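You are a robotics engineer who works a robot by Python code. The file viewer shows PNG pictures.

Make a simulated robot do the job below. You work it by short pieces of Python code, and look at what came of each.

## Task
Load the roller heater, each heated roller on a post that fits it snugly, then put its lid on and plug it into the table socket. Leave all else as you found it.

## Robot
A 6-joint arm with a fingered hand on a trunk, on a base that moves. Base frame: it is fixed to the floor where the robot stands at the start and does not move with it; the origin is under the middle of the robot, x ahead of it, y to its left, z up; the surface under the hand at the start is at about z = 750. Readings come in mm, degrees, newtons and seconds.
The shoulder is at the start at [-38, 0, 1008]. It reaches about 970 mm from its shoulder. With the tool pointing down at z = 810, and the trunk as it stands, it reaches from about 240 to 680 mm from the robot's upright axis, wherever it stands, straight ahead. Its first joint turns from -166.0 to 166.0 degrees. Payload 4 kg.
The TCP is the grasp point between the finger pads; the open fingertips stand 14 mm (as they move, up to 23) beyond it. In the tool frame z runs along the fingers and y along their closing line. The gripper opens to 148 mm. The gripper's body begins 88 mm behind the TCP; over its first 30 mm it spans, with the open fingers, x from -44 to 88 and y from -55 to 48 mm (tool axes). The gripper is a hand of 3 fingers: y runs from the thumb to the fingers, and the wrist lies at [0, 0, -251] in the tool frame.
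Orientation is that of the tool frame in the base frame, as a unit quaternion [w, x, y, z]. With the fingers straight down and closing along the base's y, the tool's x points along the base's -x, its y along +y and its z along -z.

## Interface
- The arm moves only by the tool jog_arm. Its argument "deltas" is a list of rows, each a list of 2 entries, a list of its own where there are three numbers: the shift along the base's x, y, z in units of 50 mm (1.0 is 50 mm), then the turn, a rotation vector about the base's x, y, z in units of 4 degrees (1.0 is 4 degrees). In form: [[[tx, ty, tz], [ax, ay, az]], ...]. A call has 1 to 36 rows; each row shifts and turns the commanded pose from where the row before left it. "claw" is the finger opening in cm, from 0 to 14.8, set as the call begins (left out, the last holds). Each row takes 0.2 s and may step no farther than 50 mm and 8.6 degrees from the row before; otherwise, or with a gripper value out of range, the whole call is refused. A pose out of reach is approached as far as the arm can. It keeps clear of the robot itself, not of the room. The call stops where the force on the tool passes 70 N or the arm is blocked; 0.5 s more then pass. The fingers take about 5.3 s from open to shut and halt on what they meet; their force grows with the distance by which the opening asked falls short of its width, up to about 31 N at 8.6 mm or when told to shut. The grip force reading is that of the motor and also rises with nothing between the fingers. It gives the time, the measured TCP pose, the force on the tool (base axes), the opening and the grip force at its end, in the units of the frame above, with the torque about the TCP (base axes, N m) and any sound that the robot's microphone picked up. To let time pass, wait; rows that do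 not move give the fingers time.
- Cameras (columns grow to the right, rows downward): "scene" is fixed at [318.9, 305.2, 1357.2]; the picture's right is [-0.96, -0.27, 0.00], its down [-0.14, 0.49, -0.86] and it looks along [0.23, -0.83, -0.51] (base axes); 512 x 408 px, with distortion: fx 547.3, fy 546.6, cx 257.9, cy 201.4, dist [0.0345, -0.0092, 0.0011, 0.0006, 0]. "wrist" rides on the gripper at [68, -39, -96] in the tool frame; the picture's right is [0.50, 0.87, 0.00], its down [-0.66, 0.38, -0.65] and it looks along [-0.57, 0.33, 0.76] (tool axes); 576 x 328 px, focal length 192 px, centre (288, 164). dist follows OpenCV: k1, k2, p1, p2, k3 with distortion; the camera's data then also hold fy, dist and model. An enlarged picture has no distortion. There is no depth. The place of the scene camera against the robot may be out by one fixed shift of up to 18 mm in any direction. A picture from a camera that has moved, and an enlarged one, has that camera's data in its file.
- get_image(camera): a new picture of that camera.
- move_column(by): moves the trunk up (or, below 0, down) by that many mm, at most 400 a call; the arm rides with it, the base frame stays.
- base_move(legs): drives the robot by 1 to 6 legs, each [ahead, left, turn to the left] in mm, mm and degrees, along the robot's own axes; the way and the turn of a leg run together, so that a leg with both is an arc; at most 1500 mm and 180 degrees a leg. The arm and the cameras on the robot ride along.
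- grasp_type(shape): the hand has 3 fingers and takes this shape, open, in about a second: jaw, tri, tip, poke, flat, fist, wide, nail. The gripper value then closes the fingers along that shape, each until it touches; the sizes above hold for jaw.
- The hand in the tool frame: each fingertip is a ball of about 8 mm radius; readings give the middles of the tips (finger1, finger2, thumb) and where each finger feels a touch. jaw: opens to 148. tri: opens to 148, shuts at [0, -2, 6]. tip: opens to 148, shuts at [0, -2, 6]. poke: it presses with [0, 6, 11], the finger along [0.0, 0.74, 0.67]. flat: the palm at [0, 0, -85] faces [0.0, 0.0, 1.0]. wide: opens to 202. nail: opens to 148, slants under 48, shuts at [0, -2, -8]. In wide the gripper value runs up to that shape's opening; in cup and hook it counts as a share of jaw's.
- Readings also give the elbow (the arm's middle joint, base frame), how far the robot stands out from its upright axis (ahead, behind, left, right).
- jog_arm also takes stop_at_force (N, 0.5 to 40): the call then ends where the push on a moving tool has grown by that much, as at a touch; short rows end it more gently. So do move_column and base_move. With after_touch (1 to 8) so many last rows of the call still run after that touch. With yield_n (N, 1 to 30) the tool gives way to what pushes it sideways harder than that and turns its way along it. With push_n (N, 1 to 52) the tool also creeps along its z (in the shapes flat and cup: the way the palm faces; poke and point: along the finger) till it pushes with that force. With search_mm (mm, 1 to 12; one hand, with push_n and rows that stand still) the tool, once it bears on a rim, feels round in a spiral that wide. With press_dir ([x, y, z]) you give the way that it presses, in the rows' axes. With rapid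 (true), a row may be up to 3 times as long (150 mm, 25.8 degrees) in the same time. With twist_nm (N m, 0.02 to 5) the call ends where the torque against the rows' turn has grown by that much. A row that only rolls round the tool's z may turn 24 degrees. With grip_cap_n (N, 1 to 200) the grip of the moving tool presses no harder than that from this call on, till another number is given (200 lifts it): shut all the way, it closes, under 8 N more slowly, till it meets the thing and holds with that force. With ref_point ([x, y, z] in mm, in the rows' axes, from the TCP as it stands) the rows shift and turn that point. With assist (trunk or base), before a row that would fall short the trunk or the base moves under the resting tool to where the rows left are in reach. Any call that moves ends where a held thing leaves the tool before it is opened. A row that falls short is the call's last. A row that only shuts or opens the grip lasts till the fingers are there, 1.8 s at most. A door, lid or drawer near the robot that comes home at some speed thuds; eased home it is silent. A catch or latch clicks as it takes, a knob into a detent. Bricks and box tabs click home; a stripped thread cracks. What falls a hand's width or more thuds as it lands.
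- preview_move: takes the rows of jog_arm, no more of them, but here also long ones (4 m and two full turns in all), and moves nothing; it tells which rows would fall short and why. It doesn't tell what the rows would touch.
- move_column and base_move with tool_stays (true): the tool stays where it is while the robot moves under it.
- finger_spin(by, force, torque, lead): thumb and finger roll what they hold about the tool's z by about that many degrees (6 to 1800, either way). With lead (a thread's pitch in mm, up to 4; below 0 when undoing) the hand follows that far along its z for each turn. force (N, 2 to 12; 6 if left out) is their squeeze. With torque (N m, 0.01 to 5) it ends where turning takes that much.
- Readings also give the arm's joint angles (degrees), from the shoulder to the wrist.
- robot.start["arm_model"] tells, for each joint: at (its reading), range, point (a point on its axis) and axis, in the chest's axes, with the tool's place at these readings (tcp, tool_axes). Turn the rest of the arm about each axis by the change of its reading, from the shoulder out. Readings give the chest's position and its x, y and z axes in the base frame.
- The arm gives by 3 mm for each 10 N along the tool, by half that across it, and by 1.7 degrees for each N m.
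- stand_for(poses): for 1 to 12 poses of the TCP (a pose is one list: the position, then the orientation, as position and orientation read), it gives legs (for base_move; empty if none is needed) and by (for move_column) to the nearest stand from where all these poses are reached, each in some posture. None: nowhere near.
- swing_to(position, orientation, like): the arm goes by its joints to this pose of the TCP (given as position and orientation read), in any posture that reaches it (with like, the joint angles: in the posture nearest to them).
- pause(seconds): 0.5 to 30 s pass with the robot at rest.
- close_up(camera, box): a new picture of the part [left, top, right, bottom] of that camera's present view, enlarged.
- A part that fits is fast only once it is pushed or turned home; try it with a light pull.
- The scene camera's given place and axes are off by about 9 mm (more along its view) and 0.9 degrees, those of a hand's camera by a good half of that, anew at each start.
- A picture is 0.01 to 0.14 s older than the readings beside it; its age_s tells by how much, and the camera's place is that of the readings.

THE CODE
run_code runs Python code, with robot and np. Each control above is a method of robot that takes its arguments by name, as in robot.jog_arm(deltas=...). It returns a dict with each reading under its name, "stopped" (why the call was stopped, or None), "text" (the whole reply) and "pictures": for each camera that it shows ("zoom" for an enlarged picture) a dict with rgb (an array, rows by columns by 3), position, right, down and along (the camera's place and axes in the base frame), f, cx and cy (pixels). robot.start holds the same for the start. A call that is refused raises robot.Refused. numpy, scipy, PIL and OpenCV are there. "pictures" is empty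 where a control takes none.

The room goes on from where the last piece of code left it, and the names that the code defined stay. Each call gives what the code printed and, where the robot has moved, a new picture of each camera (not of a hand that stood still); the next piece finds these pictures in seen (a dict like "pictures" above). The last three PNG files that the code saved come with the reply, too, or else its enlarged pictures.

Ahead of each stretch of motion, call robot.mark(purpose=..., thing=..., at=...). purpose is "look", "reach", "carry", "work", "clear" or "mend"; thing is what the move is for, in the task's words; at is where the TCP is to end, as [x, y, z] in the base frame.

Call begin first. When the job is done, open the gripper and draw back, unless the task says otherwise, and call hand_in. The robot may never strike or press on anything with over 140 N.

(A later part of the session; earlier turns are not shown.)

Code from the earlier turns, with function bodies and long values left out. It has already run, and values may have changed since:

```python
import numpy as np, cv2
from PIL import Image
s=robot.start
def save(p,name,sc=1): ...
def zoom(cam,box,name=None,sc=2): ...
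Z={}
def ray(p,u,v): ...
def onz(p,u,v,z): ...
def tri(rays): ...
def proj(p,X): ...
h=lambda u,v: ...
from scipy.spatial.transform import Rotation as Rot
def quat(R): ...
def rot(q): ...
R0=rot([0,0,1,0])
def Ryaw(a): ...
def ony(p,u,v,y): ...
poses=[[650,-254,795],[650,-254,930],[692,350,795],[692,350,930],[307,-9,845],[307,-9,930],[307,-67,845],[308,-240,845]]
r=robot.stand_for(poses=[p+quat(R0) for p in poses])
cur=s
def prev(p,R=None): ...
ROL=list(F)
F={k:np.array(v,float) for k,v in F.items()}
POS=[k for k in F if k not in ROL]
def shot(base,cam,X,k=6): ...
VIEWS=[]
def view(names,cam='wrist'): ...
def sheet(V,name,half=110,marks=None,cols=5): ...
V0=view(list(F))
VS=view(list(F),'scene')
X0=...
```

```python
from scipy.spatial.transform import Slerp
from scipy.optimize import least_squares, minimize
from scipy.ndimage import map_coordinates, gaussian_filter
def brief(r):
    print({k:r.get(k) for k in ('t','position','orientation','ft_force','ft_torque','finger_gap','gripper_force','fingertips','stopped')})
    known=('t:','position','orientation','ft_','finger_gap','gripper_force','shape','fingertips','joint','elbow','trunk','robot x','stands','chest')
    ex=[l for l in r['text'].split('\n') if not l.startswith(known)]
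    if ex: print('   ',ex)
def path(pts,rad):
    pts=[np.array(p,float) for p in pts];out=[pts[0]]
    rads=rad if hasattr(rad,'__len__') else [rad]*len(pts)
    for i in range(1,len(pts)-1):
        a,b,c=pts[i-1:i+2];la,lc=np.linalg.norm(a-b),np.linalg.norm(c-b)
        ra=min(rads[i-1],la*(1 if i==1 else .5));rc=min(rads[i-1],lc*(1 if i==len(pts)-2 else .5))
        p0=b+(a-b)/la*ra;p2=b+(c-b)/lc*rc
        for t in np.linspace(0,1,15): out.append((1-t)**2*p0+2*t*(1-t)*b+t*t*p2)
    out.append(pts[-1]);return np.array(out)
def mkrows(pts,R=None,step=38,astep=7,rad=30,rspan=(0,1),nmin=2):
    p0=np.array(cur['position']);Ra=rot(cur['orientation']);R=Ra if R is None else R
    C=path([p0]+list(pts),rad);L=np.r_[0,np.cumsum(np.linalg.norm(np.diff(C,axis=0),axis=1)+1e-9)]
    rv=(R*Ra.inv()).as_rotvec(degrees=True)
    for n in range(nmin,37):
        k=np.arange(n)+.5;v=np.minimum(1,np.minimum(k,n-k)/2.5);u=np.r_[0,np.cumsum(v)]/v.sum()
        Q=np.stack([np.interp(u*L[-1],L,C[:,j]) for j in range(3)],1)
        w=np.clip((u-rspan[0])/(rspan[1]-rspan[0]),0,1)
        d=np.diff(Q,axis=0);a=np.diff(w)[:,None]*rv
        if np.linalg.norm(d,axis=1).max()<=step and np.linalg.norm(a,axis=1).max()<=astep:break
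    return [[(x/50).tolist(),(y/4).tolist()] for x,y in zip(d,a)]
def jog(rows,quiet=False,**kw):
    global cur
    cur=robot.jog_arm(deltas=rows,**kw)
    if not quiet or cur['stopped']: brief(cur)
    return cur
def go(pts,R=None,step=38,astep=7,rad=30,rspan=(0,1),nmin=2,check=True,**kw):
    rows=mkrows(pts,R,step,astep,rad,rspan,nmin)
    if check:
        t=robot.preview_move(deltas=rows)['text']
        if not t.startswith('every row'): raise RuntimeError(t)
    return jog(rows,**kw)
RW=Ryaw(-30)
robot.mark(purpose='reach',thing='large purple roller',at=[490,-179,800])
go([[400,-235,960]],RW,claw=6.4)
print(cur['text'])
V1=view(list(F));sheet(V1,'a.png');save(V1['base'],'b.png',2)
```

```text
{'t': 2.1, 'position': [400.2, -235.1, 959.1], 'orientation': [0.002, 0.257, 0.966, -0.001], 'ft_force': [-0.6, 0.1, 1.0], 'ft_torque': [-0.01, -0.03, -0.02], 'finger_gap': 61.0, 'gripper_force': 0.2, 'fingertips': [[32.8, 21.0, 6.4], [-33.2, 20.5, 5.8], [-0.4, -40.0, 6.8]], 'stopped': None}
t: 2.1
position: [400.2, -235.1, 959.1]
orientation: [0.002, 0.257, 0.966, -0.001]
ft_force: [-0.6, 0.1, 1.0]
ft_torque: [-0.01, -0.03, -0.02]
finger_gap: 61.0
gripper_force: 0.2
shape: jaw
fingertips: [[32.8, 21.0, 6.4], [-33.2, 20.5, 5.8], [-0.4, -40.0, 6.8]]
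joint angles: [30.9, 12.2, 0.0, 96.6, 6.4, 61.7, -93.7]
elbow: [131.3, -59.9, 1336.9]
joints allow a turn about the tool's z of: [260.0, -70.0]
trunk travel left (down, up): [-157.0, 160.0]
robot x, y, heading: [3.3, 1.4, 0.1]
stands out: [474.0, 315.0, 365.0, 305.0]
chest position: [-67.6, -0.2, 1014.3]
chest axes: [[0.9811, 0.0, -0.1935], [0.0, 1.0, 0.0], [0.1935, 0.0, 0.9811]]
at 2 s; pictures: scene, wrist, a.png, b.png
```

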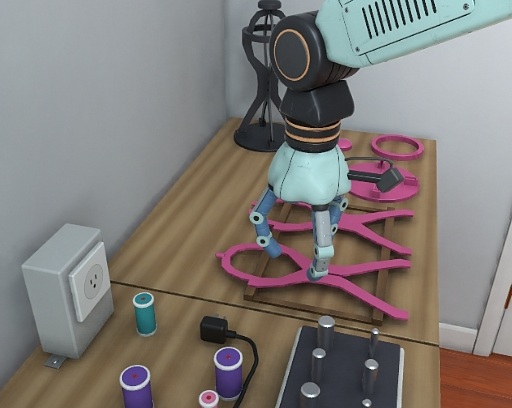

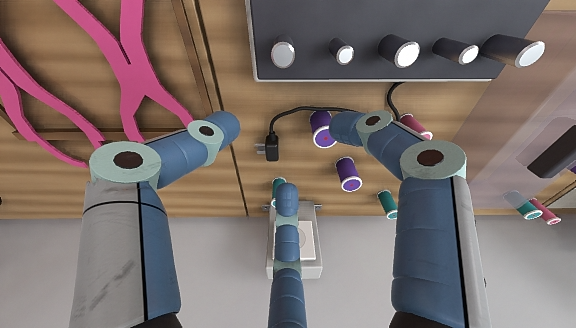

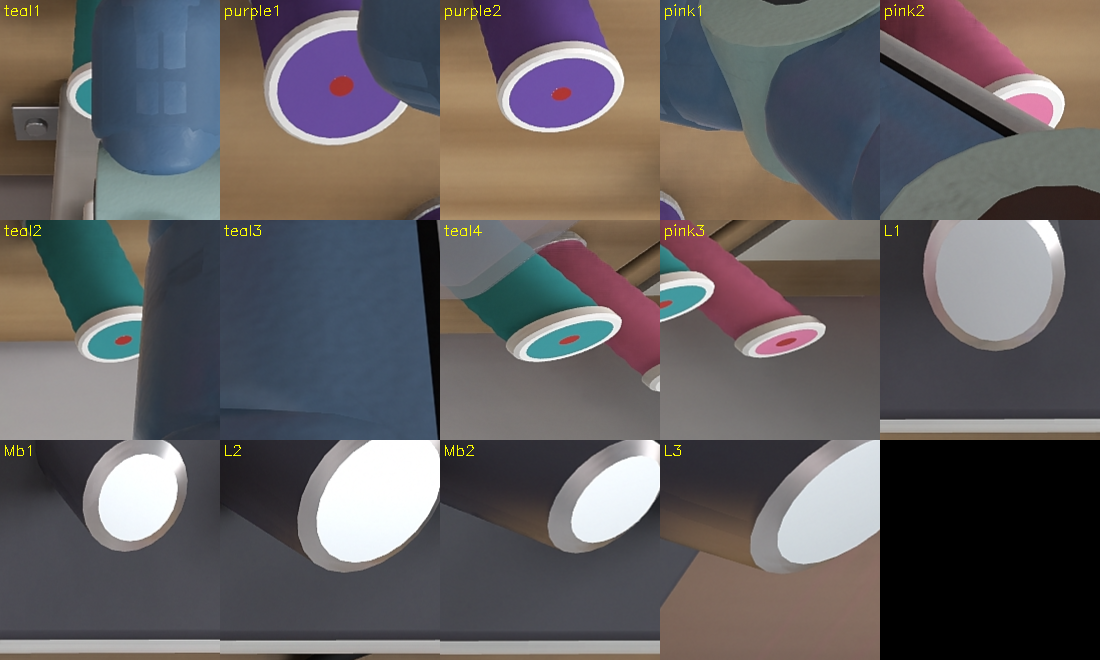

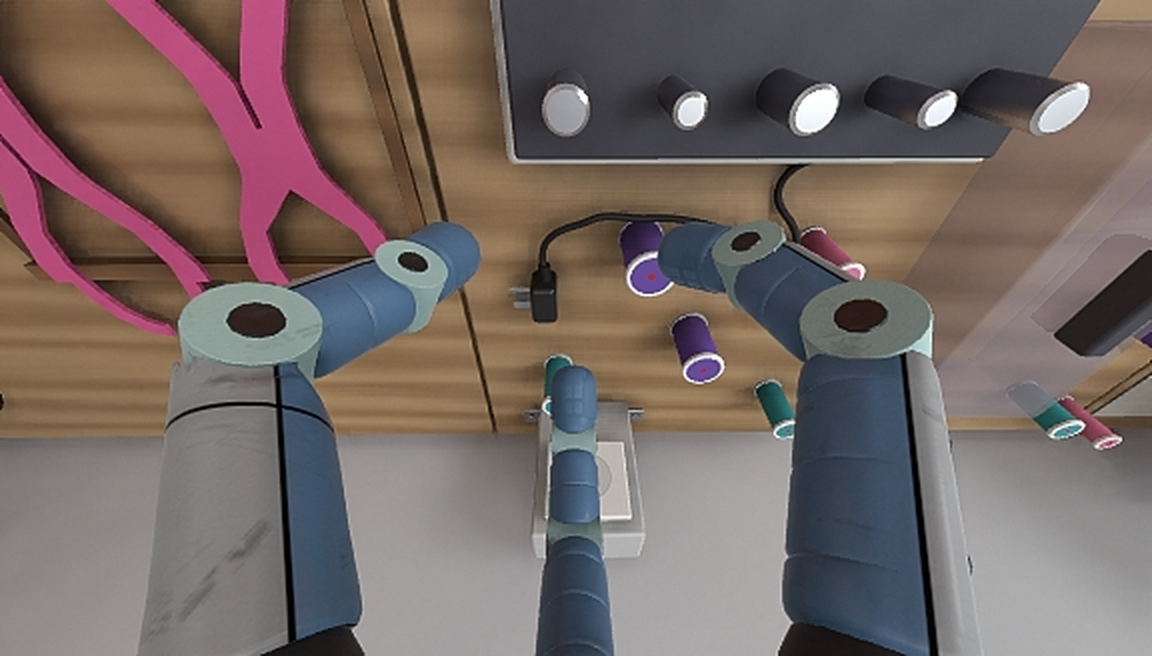

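```python
def projN(p,X):
    d=np.asarray(X,float)-p['position'];w=d@p['along']
    return np.stack([p['cx']+p['f']*(d@p['right'])/w,p['cy']+p.get('fy',p['f'])*(d@p['down'])/w],-1)
def det_dot(z,X,maxd=60):
    im=z['rgb'].astype(float);R,G,B=im[...,0],im[...,1],im[...,2]
    m=((R>2.0*G)&(R>1.9*B)&(B<1.35*G+5)&(R>100)).astype(np.uint8)
    m=cv2.morphologyEx(m,cv2.MORPH_OPEN,np.ones((3,3),np.uint8))
    n,lab,st,c=cv2.connectedComponentsWithStats(m);uv=proj(z,X)
    ok=[i for i in range(1,n) if st[i,4]>25 and np.linalg.norm(c[i]-uv)<maxd]
    if not ok:return None
    return c[max(ok,key=lambda i:st[i,4])]
def det_circle(z,X,r0,dr=.5,win=7,res=.1):
    half=win+r0+2;g=np.arange(-half,half+1e-6,res);gx,gy=np.meshgrid(g,g)
    uv=projN(z,np.stack([X[0]+gx,X[1]+gy,0*gx+X[2]],-1))
    im=z['rgb'].astype(np.float32).mean(2)
    I=cv2.remap(im,uv[...,0].astype(np.float32),uv[...,1].astype(np.float32),cv2.INTER_CUBIC,borderMode=cv2.BORDER_REPLICATE)
    Gx=gaussian_filter(I,1.5,order=(0,1));Gy=gaussian_filter(I,1.5,order=(1,0))
    th=np.linspace(0,2*np.pi,72,endpoint=False);cs,sn=np.cos(th),np.sin(th)
    def score(x,y,r):
        px=(np.asarray(x)[...,None]+r*cs+half)/res;py=(np.asarray(y)[...,None]+r*sn+half)/res
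        a=map_coordinates(Gx,[py,px],order=1);b=map_coordinates(Gy,[py,px],order=1)
        return np.sqrt(np.maximum(np.abs(a*cs+b*sn)-np.abs(-a*sn+b*cs),0)).mean(-1)
    c=np.arange(-win,win,.2);cx,cy=np.meshgrid(c,c);best=(-1,)
    for r in np.arange(r0-dr,r0+dr+.01,.25):
        S=score(cx,cy,r);i=np.unravel_index(S.argmax(),S.shape)
        if S[i]>best[0]:best=(S[i],cx[i],cy[i],r)
    x0=np.array(best[1:]);o=minimize(lambda p:-score(*p),x0,method='Nelder-Mead',options={'initial_simplex':np.vstack([x0,x0+.1*np.eye(3)])})
    x,y,r=o.x;C=np.array([X[0]+x,X[1]+y,X[2]])
    return proj(z,C),r,-o.fun,projN(z,C+r*np.stack([cs,sn,0*cs],1)[::4])
RT={'S':3,'M':6,'L':9}
def detect(V,skip=(),fix=lambda z:z,**kw):
    V['uv']={};mk={};info={}
    for n,z in V['z'].items():
        if n in skip: continue
        z=fix(z)
        if n in POS:
            uv,r,sc_,pts=det_circle(z,F[n],RT[n[0]],**kw);info[n]=(round(r,2),round(sc_,2))
            if sc_>1.0: V['uv'][n]=uv;mk[n]=np.vstack([pts,uv])
        else:
            uv=det_dot(z,F[n])
            if uv is not None:V['uv'][n]=uv;mk[n]=uv
    print(info,list(V['uv']));return mk
sheet(V0,'a.png',marks=detect(V0,skip=('S3','purple3')),half=90)
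sheet(VS,'b.png',marks=detect(VS))
sheet(V1,'c.png',marks=detect(V1,skip=('pink2',)),half=140)
```

```text
{'S1': (np.float64(3.03), np.float64(4.15)), 'L1': (np.float64(9.04), np.float64(3.21)), 'Mf1': (np.float64(6.01), np.float64(4.15)), 'Mb1': (np.float64(5.99), np.float64(3.07)), 'S2': (np.float64(2.99), np.float64(4.08)), 'L2': (np.float64(8.96), np.float64(3.03)), 'Mf2': (np.float64(5.96), np.float64(3.71)), 'Mb2': (np.float64(5.96), np.float64(3.18)), 'L3': (np.float64(8.87), np.float64(2.94))} ['teal1', 'purple1', 'purple2', 'pink1', 'pink2', 'S1', 'L1', 'Mf1', 'Mb1', 'S2', 'L2', 'Mf2', 'Mb2', 'L3']
{'S1': (np.float64(2.98), np.float64(2.54)), 'L1': (np.float64(9.01), np.float64(2.88)), 'Mf1': (np.float64(6.0), np.float64(2.86)), 'Mb1': (np.float64(6.0), np.float64(3.05)), 'S2': (np.float64(2.98), np.float64(2.9)), 'L2': (np.float64(9.0), np.float64(3.07))} ['teal1', 'purple1', 'purple2', 'pink1', 'S1', 'L1', 'Mf1', 'Mb1', 'S2', 'L2']
{'L1': (np.float64(10.08), np.float64(1.74)), 'Mb1': (np.float64(6.17), np.float64(4.79)), 'L2': (np.float64(9.2), np.float64(5.22)), 'Mb2': (np.float64(6.11), np.float64(5.22)), 'L3': (np.float64(9.1), np.float64(4.35))} ['purple1', 'purple2', 'teal2', 'teal4', 'pink3', 'L1', 'Mb1', 'L2', 'Mb2', 'L3']
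at 2 s; pictures: a.png, b.png, c.png
```

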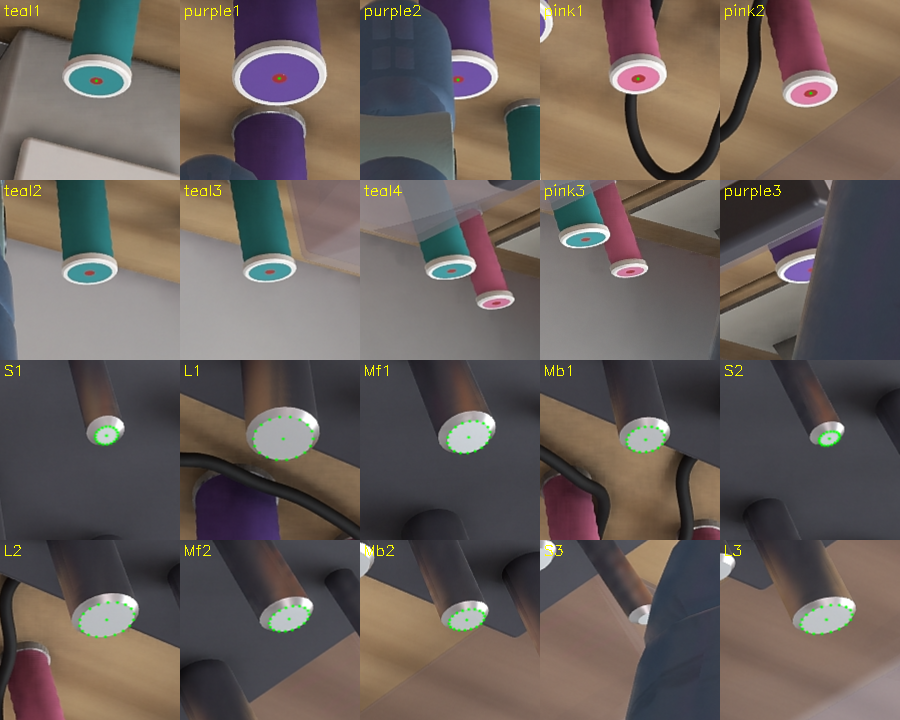

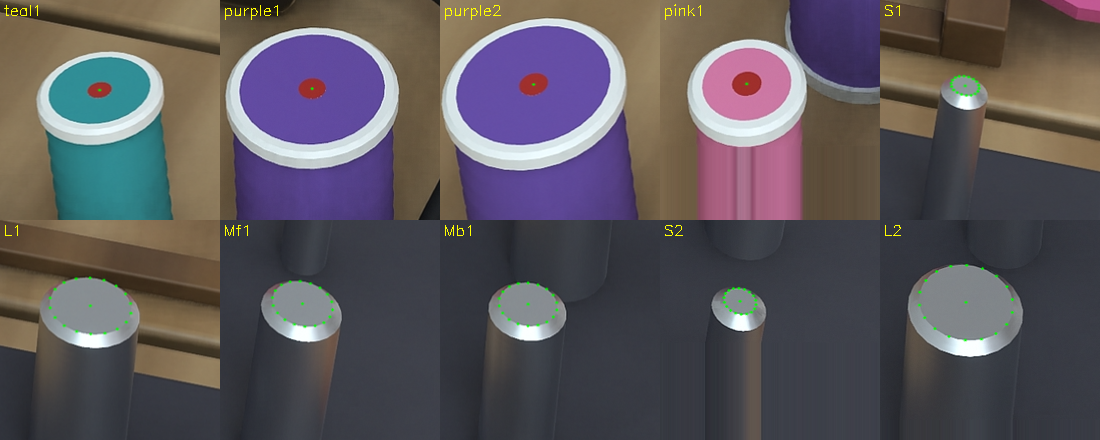

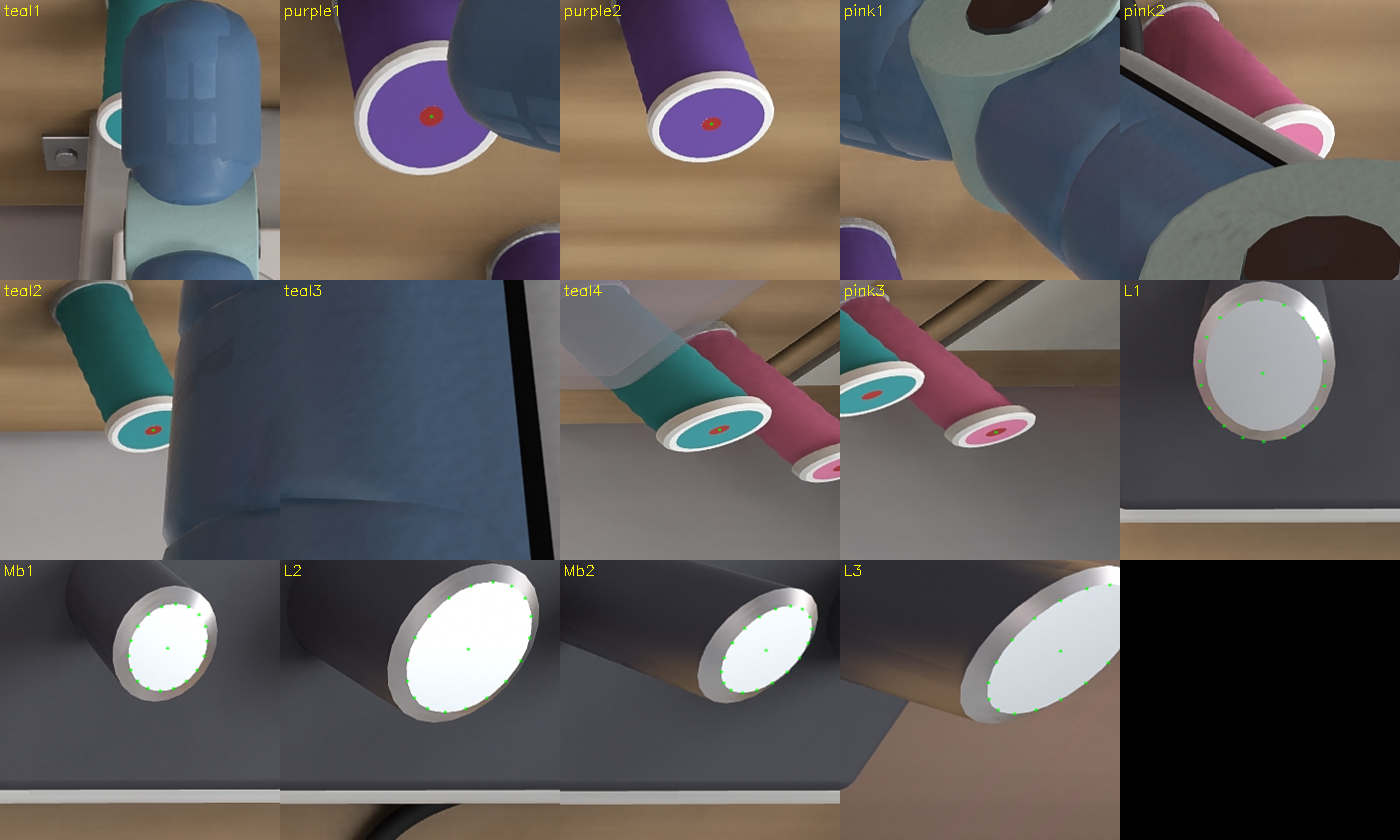

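```python
V1['uv'].pop('L1',None)
CAL={'wrist':np.zeros(6),'scene':np.zeros(6)}
def fixp(p,c):
    M=np.stack([p['right'],p['down'],p['along']],1);U,_,Vt=np.linalg.svd(M);M=U@Vt
    M2=M@Rot.from_rotvec(c[3:],degrees=True).as_matrix()
    q=dict(p);q['position']=p['position']+M@c[:3];q['right'],q['down'],q['along']=M2.T;return q
fw=lambda p:fixp(p,CAL['wrist']);fs=lambda p:fixp(p,CAL['scene'])
EXTRA=[]
def BA(views,verbose=True,prior=None):
    names=[n for n in F if any(n in V['uv'] for V in views)]
    wv=[V for V in views if V['cam']=='wrist']
    x0=np.r_[CAL['wrist'],CAL['scene'],F['purple3'][2],F['S1'][2],np.concatenate([F[n][:2] for n in names]),np.zeros(6*len(wv))]
    def pts(x):return {n:np.r_[x[14+2*i:16+2*i],x[13] if n in POS else x[12]] for i,n in enumerate(names)}
    def res(x,rep=False):
        Pn=pts(x);o=[];j=14+2*len(names)
        for V in views:
            c=x[:6] if V['cam']=='wrist' else x[6:12]
            b=fixp(V['base'],c)
            if V['cam']=='wrist':
                e=x[j:j+6];j+=6;o+=list(e/np.r_[.15,.15,.15,.05,.05,.05]);b=fixp(b,e)
            rr=[]
            for n,uv in V['uv'].items():
                z=dict(b,f=V['z'][n]['f'],cx=V['z'][n]['cx'],cy=V['z'][n]['cy']);z.pop('fy',None)
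                rr+=list(proj(z,Pn[n])-uv)
            if rep:print(V['cam'],len(rr)//2,'rms',np.sqrt(np.mean(np.square(rr))).round(2),'max',np.abs(rr).max().round(1),np.round(e,2).tolist() if V['cam']=='wrist' else '')
            o+=list(np.array(rr)/.6)
        o+=list(x[:6]/np.r_[4,4,4,.4,.4,.4]) if prior is None else list((x[:6]-prior)/np.r_[.1,.1,.1,.02,.02,.02])
        o+=list(x[6:12]/np.r_[14,14,14,.8,.8,.8])
        for f in EXTRA:o+=list(f(x[:6],x[6:12]))
        return np.array(o)
    so=least_squares(res,x0,loss='soft_l1',f_scale=2);x=so.x
    sd=np.sqrt(np.diag(np.linalg.inv(so.jac.T@so.jac)))
    CAL['wrist']=x[:6].copy();CAL['scene']=x[6:12].copy()
    for n in F:F[n][2]=x[13] if n in POS else x[12]
    F.update(pts(x))
    if verbose:
        res(x,True);print('wrist',x[:6].round(2).tolist(),sd[:6].round(2).tolist());print('scene',x[6:12].round(2).tolist(),'zsd',sd[12:14])
        print({n:F[n].round(1).tolist() for n in names})
BA(VIEWS)
# fingertip overlay
def tipsW(r): return np.array(r['position'])+rot(r['orientation']).apply(np.array(r['fingertips']))
def ballpts(z,C,r=8,n=36):
    d=C-z['position'];L=np.linalg.norm(d);d=d/L;a=np.cross(d,z['down']);a/=np.linalg.norm(a);b=np.cross(d,a)
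    th=np.linspace(0,2*np.pi,n,endpoint=False);rr=r*L/np.sqrt(L*L-r*r)
    return projN(z,C+rr*(np.outer(np.cos(th),a)+np.outer(np.sin(th),b)))
def draw(z,ptsl,name=None,sc=2):
    im=cv2.resize(z['rgb'],None,fx=sc,fy=sc,interpolation=cv2.INTER_CUBIC)
    for i,pp in enumerate(ptsl):
        for p in np.atleast_2d(pp):
            q=(p+.5)*sc-.5;cv2.circle(im,(int(q[0]*8),int(q[1]*8)),10,[(0,255,0),(255,255,0),(255,0,0),(0,255,255)][i%4],-1,cv2.LINE_AA,3)
    if name:Image.fromarray(im).save(name)
    return im
T1=zoom('wrist',[188,100,388,214]);cur1=cur
draw(T1,[ballpts(fw(T1),C) for C in tipsW(cur)],'a.png')
T1s=zoom('scene',[230,150,410,294])
draw(T1s,[ballpts(fs(T1s),C) for C in tipsW(cur)],'b.png')
X1={'plug':shot(V1['base'],'wrist',[535,-275,765])}
save(X1['plug'],'c.png',2)
```

```text
wrist 14 rms 0.16 max 0.5 [0.0, 0.06, -0.05, -0.03, 0.01, 0.02]
scene 10 rms 0.12 max 0.4 
wrist 9 rms 0.1 max 0.3 [-0.01, -0.06, 0.05, 0.02, -0.0, -0.02]
wrist [-5.26, 2.08, 2.25, -0.64, 0.46, 0.36] [3.04, 3.32, 3.44, 0.09, 0.23, 0.25]
scene [3.81, -5.39, 1.26, -0.29, 0.38, -0.38] zsd [4.6 4.4]
{'teal1': [640.8, -255.0, 819.3], 'purple1': [484.6, -181.2, 819.3], 'purple2': [587.1, -119.9, 819.3], 'pink1': [487.3, -114.2, 819.3], 'pink2': [486.4, -35.0, 819.3], 'teal2': [685.2, -5.8, 819.3], 'teal4': [688.3, 304.0, 819.3], 'pink3': [713.9, 373.7, 819.3], 'S1': [304.8, -242.4, 858.8], 'L1': [368.1, -242.2, 858.8], 'Mf1': [304.7, -185.1, 858.8], 'Mb1': [368.1, -184.8, 858.8], 'S2': [304.6, -127.8, 858.8], 'L2': [367.9, -127.5, 858.8], 'Mf2': [304.5, -70.6, 858.8], 'Mb2': [367.8, -70.2, 858.8], 'L3': [367.6, -13.1, 858.8]}
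at 2 s; pictures: a.png, b.png, c.png
```

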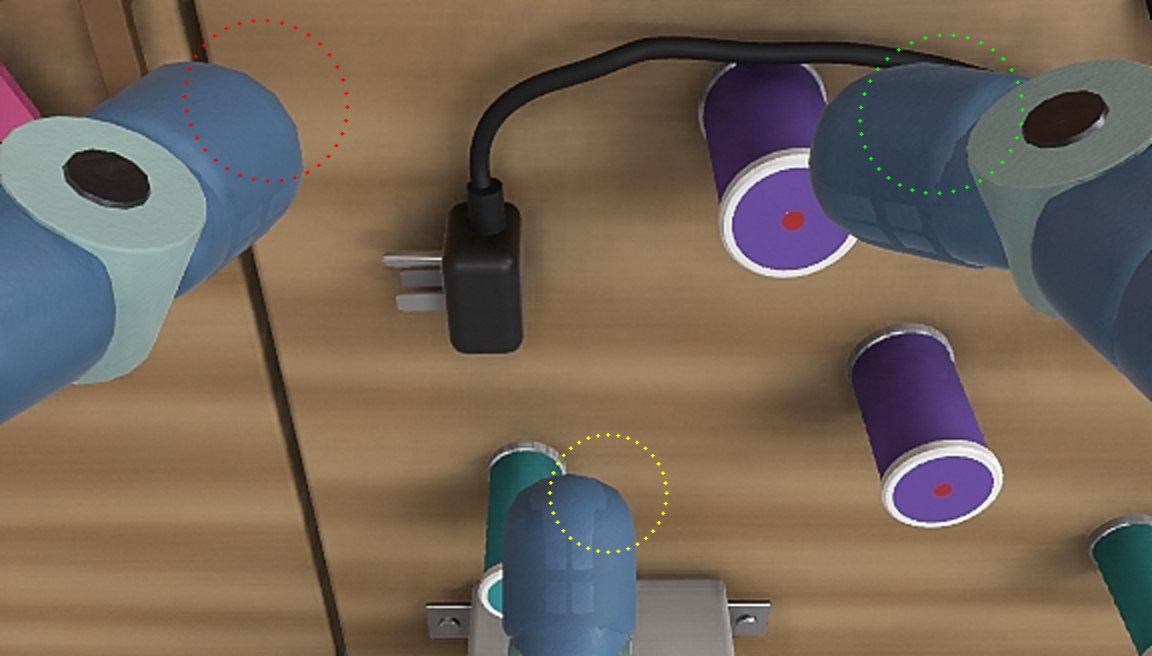

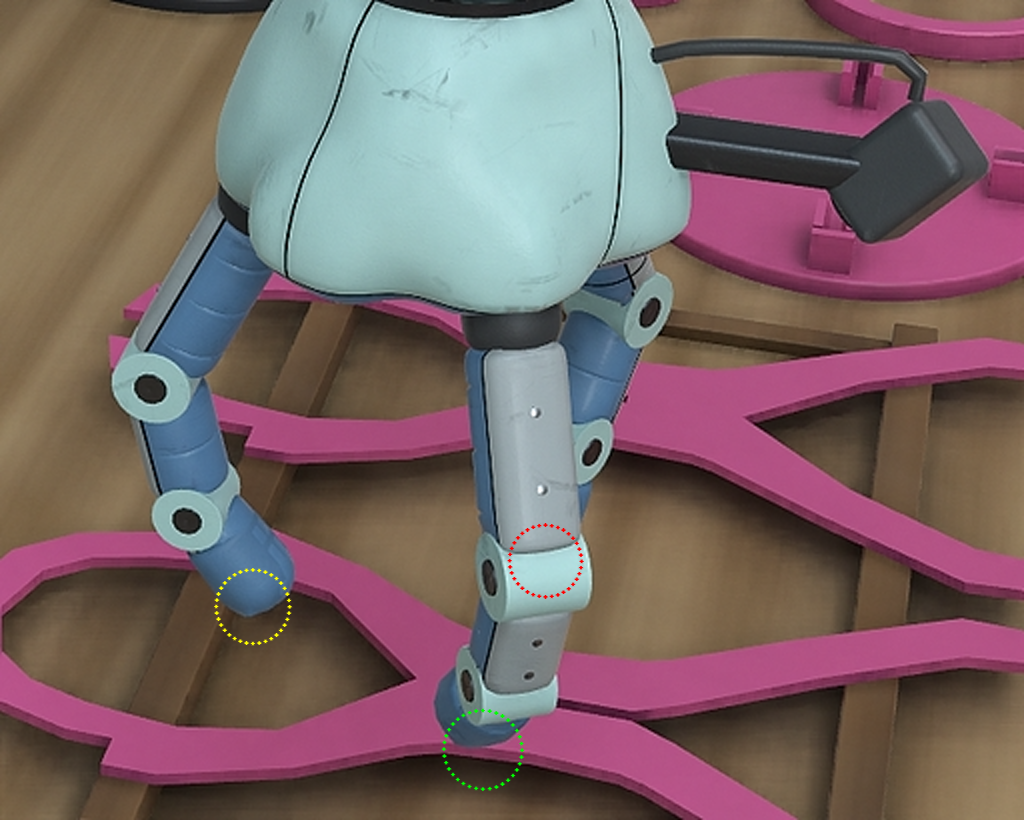

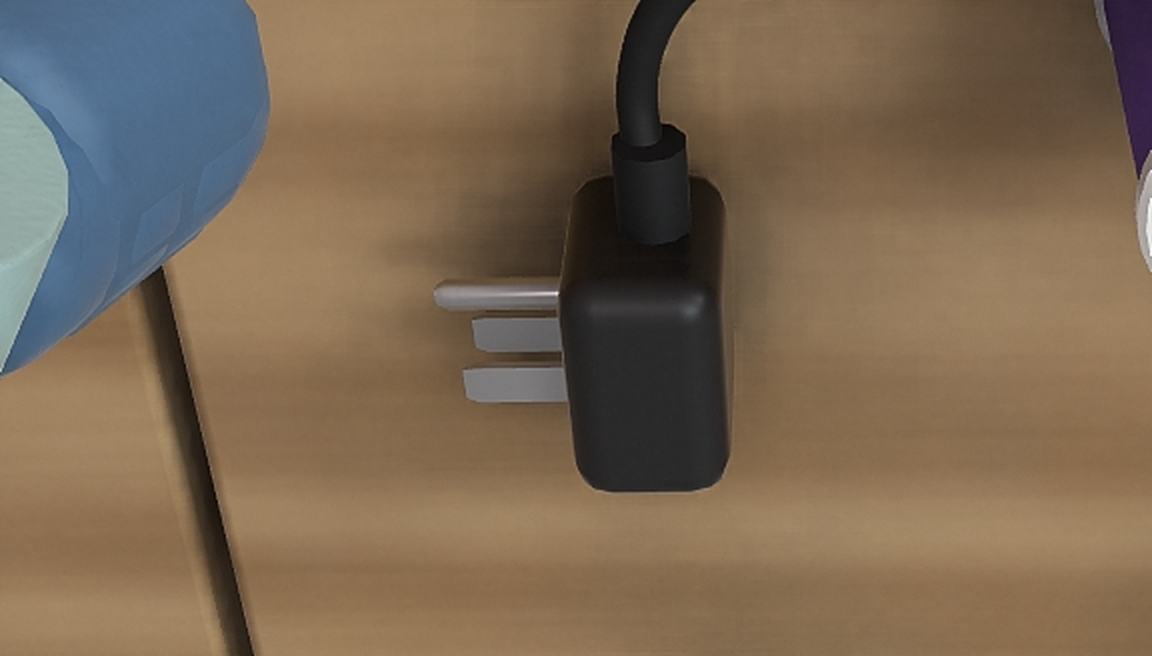

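```python
def bluemask(im):
    h=cv2.cvtColor(cv2.GaussianBlur(im,(0,0),.7),cv2.COLOR_RGB2HSV).astype(int)
    return ((h[...,0]>97)&(h[...,0]<120)&(h[...,1]>35)).astype(float)
def outline(z,c,angs,rmax=90):
    m=bluemask(z['rgb']);o=[]
    for a in np.radians(angs):
        t=np.arange(10,rmax,.25);v=map_coordinates(m,[c[1]+t*np.sin(a),c[0]+t*np.cos(a)],order=1)
        i=np.argmax(v<.5);o.append([c[0]+t[i]*np.cos(a),c[1]+t[i]*np.sin(a)])
    return np.array(o)
sil=[outline(T1,(450,75),range(150,271,15)),outline(T1,(285,270),range(195,346,15)),outline(T1,(108,75),range(-90,31,15))]
TW1=tipsW(cur1)
def tipres(cw,cs):
    z=fixp(T1,cw);o=[]
    for C,S in zip(TW1,sil):
        for uv in S:
            p,d=ray(z,*uv);o.append(np.linalg.norm(np.cross(C-p,d)))
    o=np.array(o);return np.r_[(o-o.mean())/.8,(o.mean()-8)/.3]
EXTRA[:]=[tipres];BA(VIEWS)
print(tipres(CAL['wrist'],0))
draw(T1,[np.vstack([ballpts(fw(T1),C) for C in TW1]),np.vstack(sil)],'a.png')
draw(T1s,[ballpts(fs(T1s),C) for C in TW1],'b.png');
```

```text
wrist 14 rms 0.22 max 0.6 [0.01, 0.1, -0.07, -0.05, 0.01, 0.03]
scene 10 rms 0.16 max 0.5 
wrist 9 rms 0.15 max 0.5 [-0.02, -0.09, 0.07, 0.03, -0.01, -0.03]
wrist [0.07, -3.24, 4.68, -0.68, 0.41, 0.45] [0.35, 0.48, 1.31, 0.09, 0.12, 0.13]
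scene [1.6, 1.54, -9.44, -0.33, 0.48, -0.34] zsd [1.3 1.2]
{'teal1': [642.7, -250.2, 810.7], 'purple1': [484.6, -175.3, 810.7], 'purple2': [588.6, -113.3, 810.7], 'pink1': [487.4, -107.3, 810.7], 'pink2': [486.7, -26.9, 810.7], 'teal2': [688.5, 2.4, 810.7], 'teal4': [692.2, 316.9, 810.7], 'pink3': [718.3, 387.6, 810.7], 'S1': [302.1, -237.0, 850.7], 'L1': [366.3, -237.0, 850.7], 'Mf1': [302.1, -179.0, 850.7], 'Mb1': [366.4, -178.8, 850.7], 'S2': [302.1, -120.9, 850.7], 'L2': [366.3, -120.7, 850.7], 'Mf2': [302.1, -62.9, 850.7], 'Mb2': [366.3, -62.6, 850.7], 'L3': [366.2, -4.6, 850.7]}
[-0.2 -0.4 -0.3  0.   0.5  0.4  0.5  0.5  1.1  0.8  0.3  0.2 -0.4 -0.8
 -0.9 -0.9 -0.6 -0.3 -0.1  0.  -0.6 -0.5 -0.5 -0.  -0.2  0.3  0.4  0.6
  0.9  1.9]
at 2 s; pictures: a.png, b.png
```

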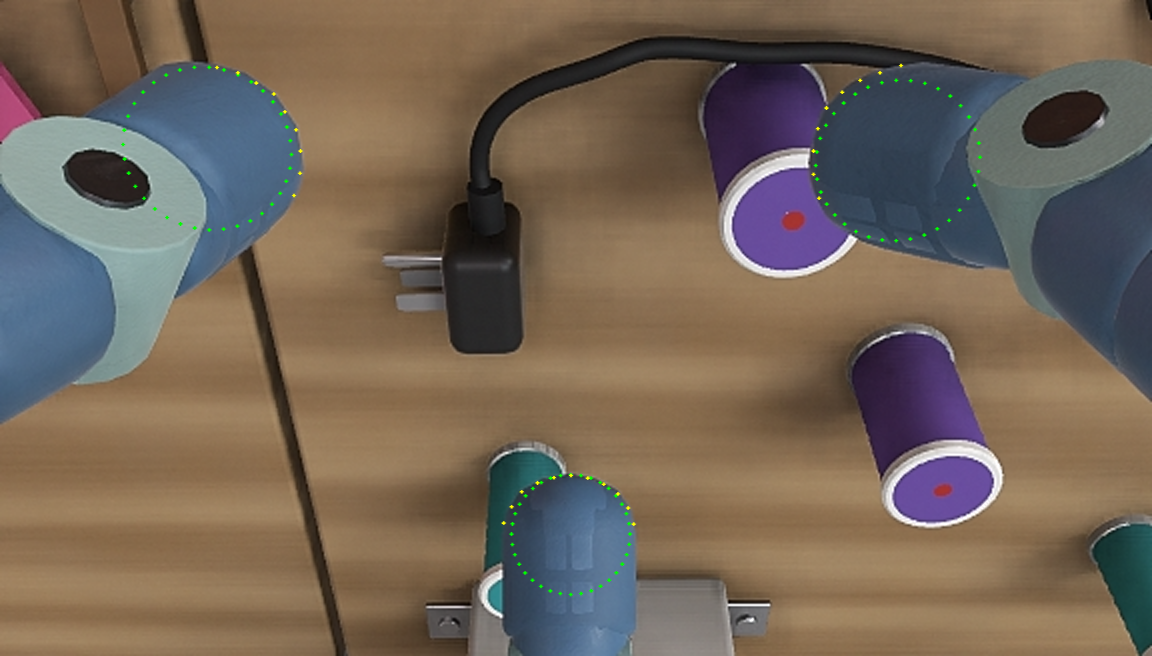

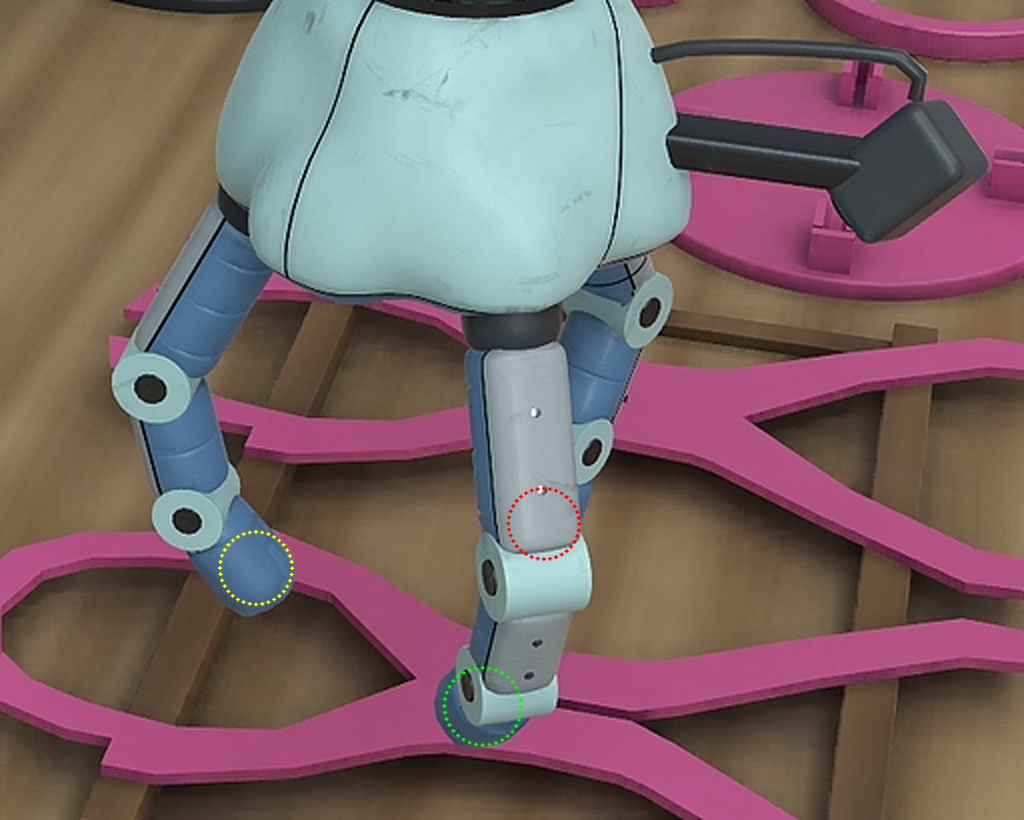

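```python
def view(names,cam='wrist'):
    b=robot.get_image(camera=cam)['pictures'][cam];bf=fixp(b,CAL[cam])
    V={'cam':cam,'base':b,'pos':np.array(cur['position']),'q':cur['orientation'],'tips':cur['fingertips'],'z':{}}
    for n in names:
        z=shot(bf,cam,F[n],k=6 if np.linalg.norm(F[n]-b['position'])>220 else 4)
        if z is not None: V['z'][n]=z
    return V
def sheet(V,name,half=110,marks=None,cols=5):
    T=[]
    for n,z in V['z'].items():
        u,v=proj(fixp(z,CAL[V['cam']]),F[n]);im=z['rgb'].copy()
        if marks and n in marks:
            for p in np.atleast_2d(marks[n]): cv2.circle(im,(int(round(p[0]*8)),int(round(p[1]*8))),6,(0,255,0),-1,cv2.LINE_AA,3)
        im=cv2.getRectSubPix(im,(2*half,2*half),(float(u),float(v)))
        cv2.putText(im,n,(3,15),0,.5,(255,255,0),1);T.append(im)
    while len(T)%cols:T.append(T[0]*0)
    Image.fromarray(np.vstack([np.hstack(T[i:i+cols]) for i in range(0,len(T),cols)])).save(name)
p=F['purple1']
go([[p[0],p[1],870],[p[0],p[1],835]],RW)
V2=view(list(F));sheet(V2,'a.png',marks=detect(V2,fix=fw,win=3))
for n,uv in V2['uv'].items(): print(n,onz(fw(V2['z'][n]),*uv,F[n][2])-F[n])
X2={'plug':shot(fw(V2['base']),'wrist',[535,-270,765],5)};save(X2['plug'],'b.png',2)
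```

```text
{'t': 4.0, 'position': [485.5, -174.7, 835.7], 'orientation': [-0.001, 0.259, 0.966, 0.002], 'ft_force': [-0.5, -0.2, -0.2], 'ft_torque': [-0.03, -0.04, 0.01], 'finger_gap': 62.8, 'gripper_force': 0.0, 'fingertips': [[33.5, 20.4, 5.8], [-33.4, 20.8, 5.9], [-0.4, -40.0, 6.8]], 'stopped': None}
{} ['teal1', 'purple1', 'purple2', 'pink2', 'teal3']
teal1 [-2.9 -1.   0. ]
purple1 [-2.5 -1.2  0. ]
purple2 [-2.8 -1.4  0. ]
pink2 [-2.5 -1.8  0. ]
teal3 [10.7 13.3  0. ]
at 4 s; pictures: scene, wrist, a.png, b.png
```

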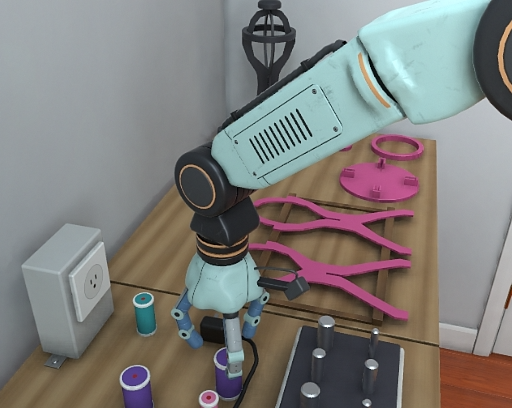

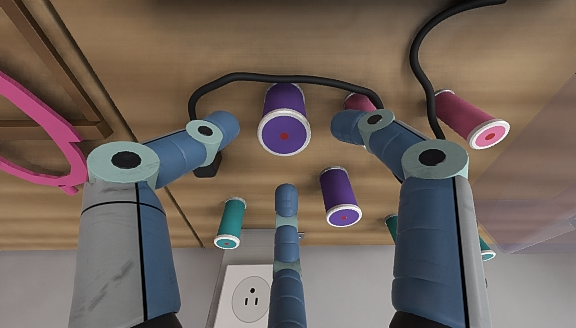

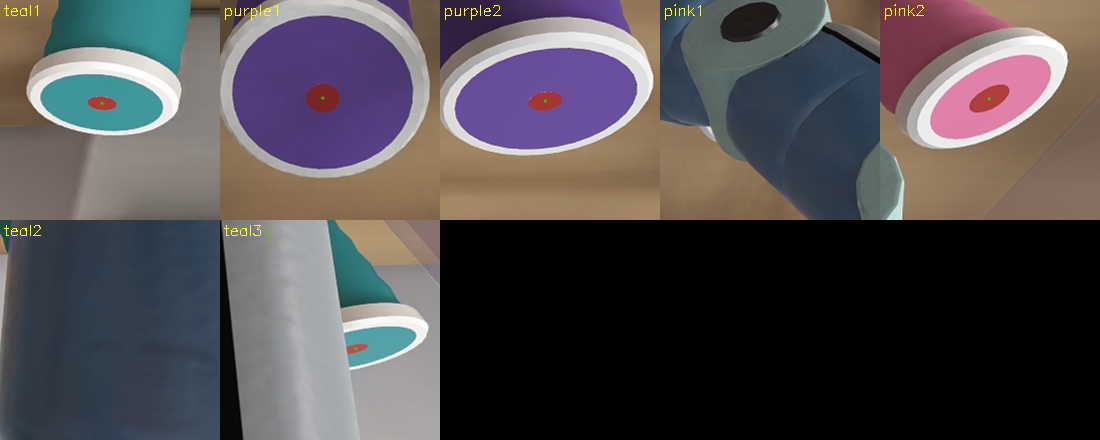

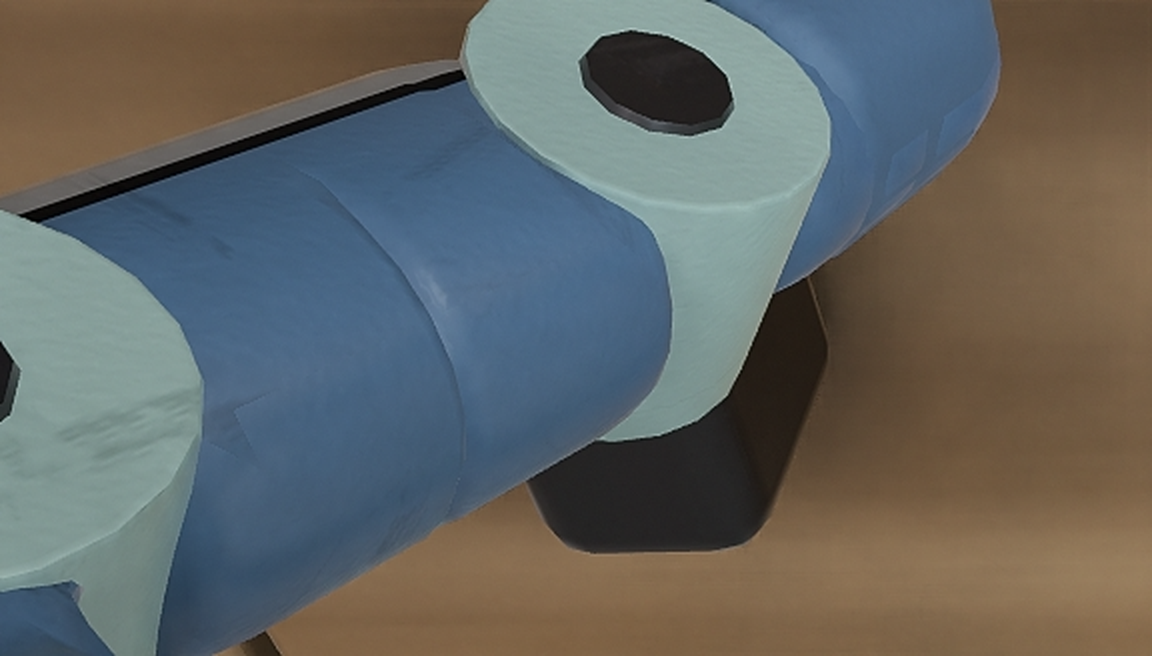

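```python
VIEWS.append(V2);BA(VIEWS)
for V in (V0,V1,V2):
    R=rot(V['q']);b=V['base'];M=np.stack([b['right'],b['down'],b['along']],1)
    print(R.inv().apply(b['position']-V['pos']).round(2).tolist(),(R.inv()*Rot.from_matrix(M)).as_rotvec(degrees=True).round(2).tolist())
for n in ('purple1','purple2','pink2','teal1'):
    r0={'pu':16.5,'pi':9,'te':12.5}[n[:2]]
    print(n,det_circle(fw(V2['z'][n]),F[n],r0,dr=2,win=2)[1:3])
```

```text
wrist 14 rms 0.2 max 0.4 [0.02, 0.12, -0.03, -0.05, 0.05, 0.07]
scene 10 rms 0.16 max 0.5 
wrist 9 rms 0.25 max 0.8 [-0.16, -0.49, 0.01, 0.13, -0.07, -0.09]
wrist 5 rms 0.21 max 0.5 [0.11, 0.19, 0.04, -0.05, 0.01, 0.01]
wrist [0.13, -2.77, 4.84, -0.48, 0.38, 0.37] [0.28, 0.46, 1.28, 0.07, 0.09, 0.11]
scene [3.09, 5.28, -4.4, -0.14, 0.51, -0.4] zsd [1.2 1.2]
{'teal1': [639.7, -250.9, 810.7], 'purple1': [482.5, -176.4, 810.7], 'purple2': [585.7, -114.6, 810.7], 'pink1': [485.3, -108.6, 810.7], 'pink2': [484.4, -28.7, 810.7], 'teal2': [683.2, -0.7, 810.7], 'teal3': [690.9, 105.7, 810.7], 'teal4': [685.1, 308.2, 810.7], 'pink3': [710.3, 377.1, 810.7], 'S1': [301.4, -237.5, 850.7], 'L1': [365.2, -237.5, 850.7], 'Mf1': [301.4, -179.6, 850.7], 'Mb1': [365.3, -179.5, 850.7], 'S2': [301.3, -121.8, 850.7], 'L2': [365.1, -121.6, 850.7], 'Mf2': [301.2, -64.1, 850.7], 'Mb2': [365.0, -63.8, 850.7], 'L3': [364.8, -6.3, 850.7]}
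[67.2, -38.6, -94.3] [-36.97, -21.31, 57.36]
[67.07, -37.58, -97.06] [-36.86, -21.22, 57.43]
[68.36, -39.36, -95.03] [-36.86, -21.5, 57.44]
purple1 (np.float64(15.858871366602354), np.float64(5.09645308373263))
purple2 (np.float64(15.817933491277923), np.float64(5.414953903755842))
pink2 (np.float64(8.914448058991422), np.float64(4.269368749370446))
teal1 (np.float64(12.343994155768092), np.float64(5.03089483438895))
at 4 s; pictures: none, as the robot has not moved
```

```python
tl=np.radians(40.8);c30,s30=np.cos(np.pi/6),.5
al=np.array([-c30*np.sin(tl),s30*np.sin(tl),np.cos(tl)]);rt=np.array([s30,c30,0])
MC=np.stack([rt,np.cross(al,rt),al],1);PC=np.array([67.55,-39,-95.6]);RC=Rot.from_matrix(MC)
print(RC.as_rotvec(degrees=True).round(2).tolist())
def setpose(p,pos,R):
    p['position']=pos+R.apply(PC);p['right'],p['down'],p['along']=(R*RC).as_matrix().T;return p
def blend(V):
    b=V['base'];Rc=Rot.from_matrix(np.stack([b['right'],b['down'],b['along']],1))*RC.inv()
    R=Rot.concatenate([Rc,rot(V['q'])]).mean();pos=(V['pos']+b['position']-R.apply(PC))/2
    V['P'],V['R']=pos,R
    for z in [b]+list(V['z'].values()):setpose(z,pos,R)
for V in (V0,V1,V2):blend(V)
setpose(T1,V1['P'],V1['R']);TW1=V1['P']+V1['R'].apply((np.array(V1['tips'])+np.array(V2['tips']))/2)
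import inspect
def BA(views,verbose=True,prior=None):
    names=[n for n in F if any(n in V['uv'] for V in views)]
    wv=[V for V in views if V['cam']=='wrist']
    x0=np.r_[CAL['wrist'],CAL['scene'],F['purple3'][2],F['S1'][2],np.concatenate([F[n][:2] for n in names]),np.zeros(6*len(wv))]
    def pts(x):return {n:np.r_[x[14+2*i:16+2*i],x[13] if n in POS else x[12]] for i,n in enumerate(names)}
    def res(x,rep=False):
        Pn=pts(x);o=[];j=14+2*len(names)
        for V in views:
            c=x[:6] if V['cam']=='wrist' else x[6:12];b=dict(V['base'])
            if V['cam']=='wrist':
                e=x[j:j+6];j+=6;o+=list(e/np.r_[.45,.45,.45,.12,.12,.12])
                V['Pe'],V['Re']=V['P']+e[:3],Rot.from_rotvec(e[3:],degrees=True)*V['R'];setpose(b,V['Pe'],V['Re'])
            b=fixp(b,c);rr=[]
            for n,uv in V['uv'].items():
                z=dict(b,f=V['z'][n]['f'],cx=V['z'][n]['cx'],cy=V['z'][n]['cy']);z.pop('fy',None)
                rr+=list(proj(z,Pn[n])-uv)
            if rep:print(V['cam'],len(rr)//2,'rms',np.sqrt(np.mean(np.square(rr))).round(2),'max',np.abs(rr).max().round(1),(V['Pe'],(V['Re']*R0.inv()).as_euler('xyz',degrees=True).round(2).tolist()) if V['cam']=='wrist' else '')
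            o+=list(np.array(rr)/.3)
        o+=list(x[:6]/np.r_[4,4,4,.4,.4,.4])
        o+=list(x[6:12]/np.r_[14,14,14,.8,.8,.8])
        for f in EXTRA:o+=list(f(x[:6],x[6:12]))
        return np.array(o)
    so=least_squares(res,x0,loss='soft_l1',f_scale=2);x=so.x
    sd=np.sqrt(np.diag(np.linalg.inv(so.jac.T@so.jac)))
    CAL['wrist']=x[:6].copy();CAL['scene']=x[6:12].copy()
    for n in F:F[n][2]=x[13] if n in POS else x[12]
    F.update(pts(x));res(x,verbose)
    if verbose:
        print('wrist',x[:6].round(2).tolist(),sd[:6].round(2).tolist());print('scene',x[6:12].round(2).tolist(),'zsd',sd[12:14])
        print({n:F[n].round(1).tolist() for n in names})
BA(VIEWS)
# keep the commanded pose
CMD={'p':V2['Pe'].copy(),'R':V2['Re']}
def mkrows(pts,R=None,step=38,astep=7,rad=30,rspan=(0,1),nmin=2):
    p0=CMD['p'];Ra=CMD['R'];R=Ra if R is None else R
    C=path([p0]+list(pts),rad);L=np.r_[0,np.cumsum(np.linalg.norm(np.diff(C,axis=0),axis=1)+1e-9)]
    rv=(R*Ra.inv()).as_rotvec(degrees=True)
    for n in range(nmin,37):
        k=np.arange(n)+.5;v=np.minimum(1,np.minimum(k,n-k)/2.5);u=np.r_[0,np.cumsum(v)]/v.sum()
        Q=np.stack([np.interp(u*L[-1],L,C[:,j]) for j in range(3)],1)
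        w=np.clip((u-rspan[0])/(rspan[1]-rspan[0]),0,1)
        d=np.diff(Q,axis=0);a=np.diff(w)[:,None]*rv
        if np.linalg.norm(d,axis=1).max()<=step and np.linalg.norm(a,axis=1).max()<=astep:break
    return [[(x/50).tolist(),(y/4).tolist()] for x,y in zip(d,a)]
def jog(rows,quiet=False,**kw):
    global cur
    cur=robot.jog_arm(deltas=rows,**kw)
    for d,a in rows:
        CMD['p']=CMD['p']+50*np.array(d);CMD['R']=Rot.from_rotvec(4*np.array(a,float),degrees=True)*CMD['R']
    if cur['stopped'] or 'push_n' in kw or 'yield_n' in kw: CMD['p']=np.array(cur['position'])
    if not quiet or cur['stopped']: brief(cur);print('   cmd',CMD['p'])
    return cur
ZR=[[0,0,0],[0,0,0]]
p=F['purple1']
go([[p[0],p[1],807]],RW,step=15)
jog([ZR],claw=0,grip_cap_n=8)
```

```text
[-36.94, -21.33, 57.35]
wrist 14 rms 0.09 max 0.2 (array([ 241.5, -347.2, 1007.1]), [0.11, 0.0, 0.03])
scene 10 rms 0.08 max 0.2 
wrist 9 rms 0.06 max 0.2 (array([ 400.1, -234.7,  959.6]), [-0.02, -0.13, -29.79])
wrist 5 rms 0.04 max 0.1 (array([ 485.3, -174.7,  835.4]), [0.07, 0.03, -30.15])
wrist [1.33, -1.3, 3.55, -0.51, 0.33, 0.48] [0.32, 0.47, 1.28, 0.09, 0.11, 0.13]
scene [2.07, 2.2, -8.46, -0.23, 0.52, -0.35] zsd [1.2 1.2]
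{'teal1': [641.1, -250.2, 812.6], 'purple1': [483.4, -175.2, 812.6], 'purple2': [587.0, -113.4, 812.6], 'pink1': [486.2, -107.4, 812.6], 'pink2': [485.6, -27.2, 812.6], 'teal2': [686.2, 1.5, 812.6], 'teal3': [692.9, 107.2, 812.6], 'teal4': [690.1, 314.5, 812.6], 'pink3': [716.0, 384.7, 812.6], 'S1': [301.6, -236.4, 852.7], 'L1': [365.6, -236.5, 852.7], 'Mf1': [301.6, -178.5, 852.7], 'Mb1': [365.6, -178.4, 852.7], 'S2': [301.6, -120.5, 852.7], 'L2': [365.6, -120.5, 852.7], 'Mf2': [301.6, -62.6, 852.7], 'Mb2': [365.6, -62.6, 852.7], 'L3': [365.6, -4.8, 852.7]}
{'t': 4.9, 'position': [481.7, -174.5, 806.6], 'orientation': [-0.001, 0.259, 0.966, 0.002], 'ft_force': [-0.5, -0.1, 0.2], 'ft_torque': [0.0, 0.01, 0.05], 'finger_gap': 62.8, 'gripper_force': 0.2, 'fingertips': [[33.5, 20.4, 5.8], [-33.4, 20.8, 5.9], [-0.4, -40.0, 6.8]], 'stopped': None}
   cmd [ 483.4 -175.2  807. ]
{'t': 6.8, 'position': [481.8, -174.3, 806.6], 'orientation': [-0.001, 0.259, 0.966, 0.002], 'ft_force': [0.4, 0.0, 0.0], 'ft_torque': [0.01, 0.01, -0.01], 'finger_gap': 33.7, 'gripper_force': 8.2, 'fingertips': [[20.3, 12.4, 5.8], [-21.4, 11.6, 5.7], [-0.2, -25.2, 4.4]], 'stopped': None}
    ['mean force: [-0.04, -0.05, 0.11]', 'touch: [[15.3, 9.4, 6.0], [-16.4, 8.3, 5.7], [-0.8, -19.9, 5.2]]']
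   cmd [ 483.4 -175.2  807. ]
at 7 s; pictures: scene, wrist
```

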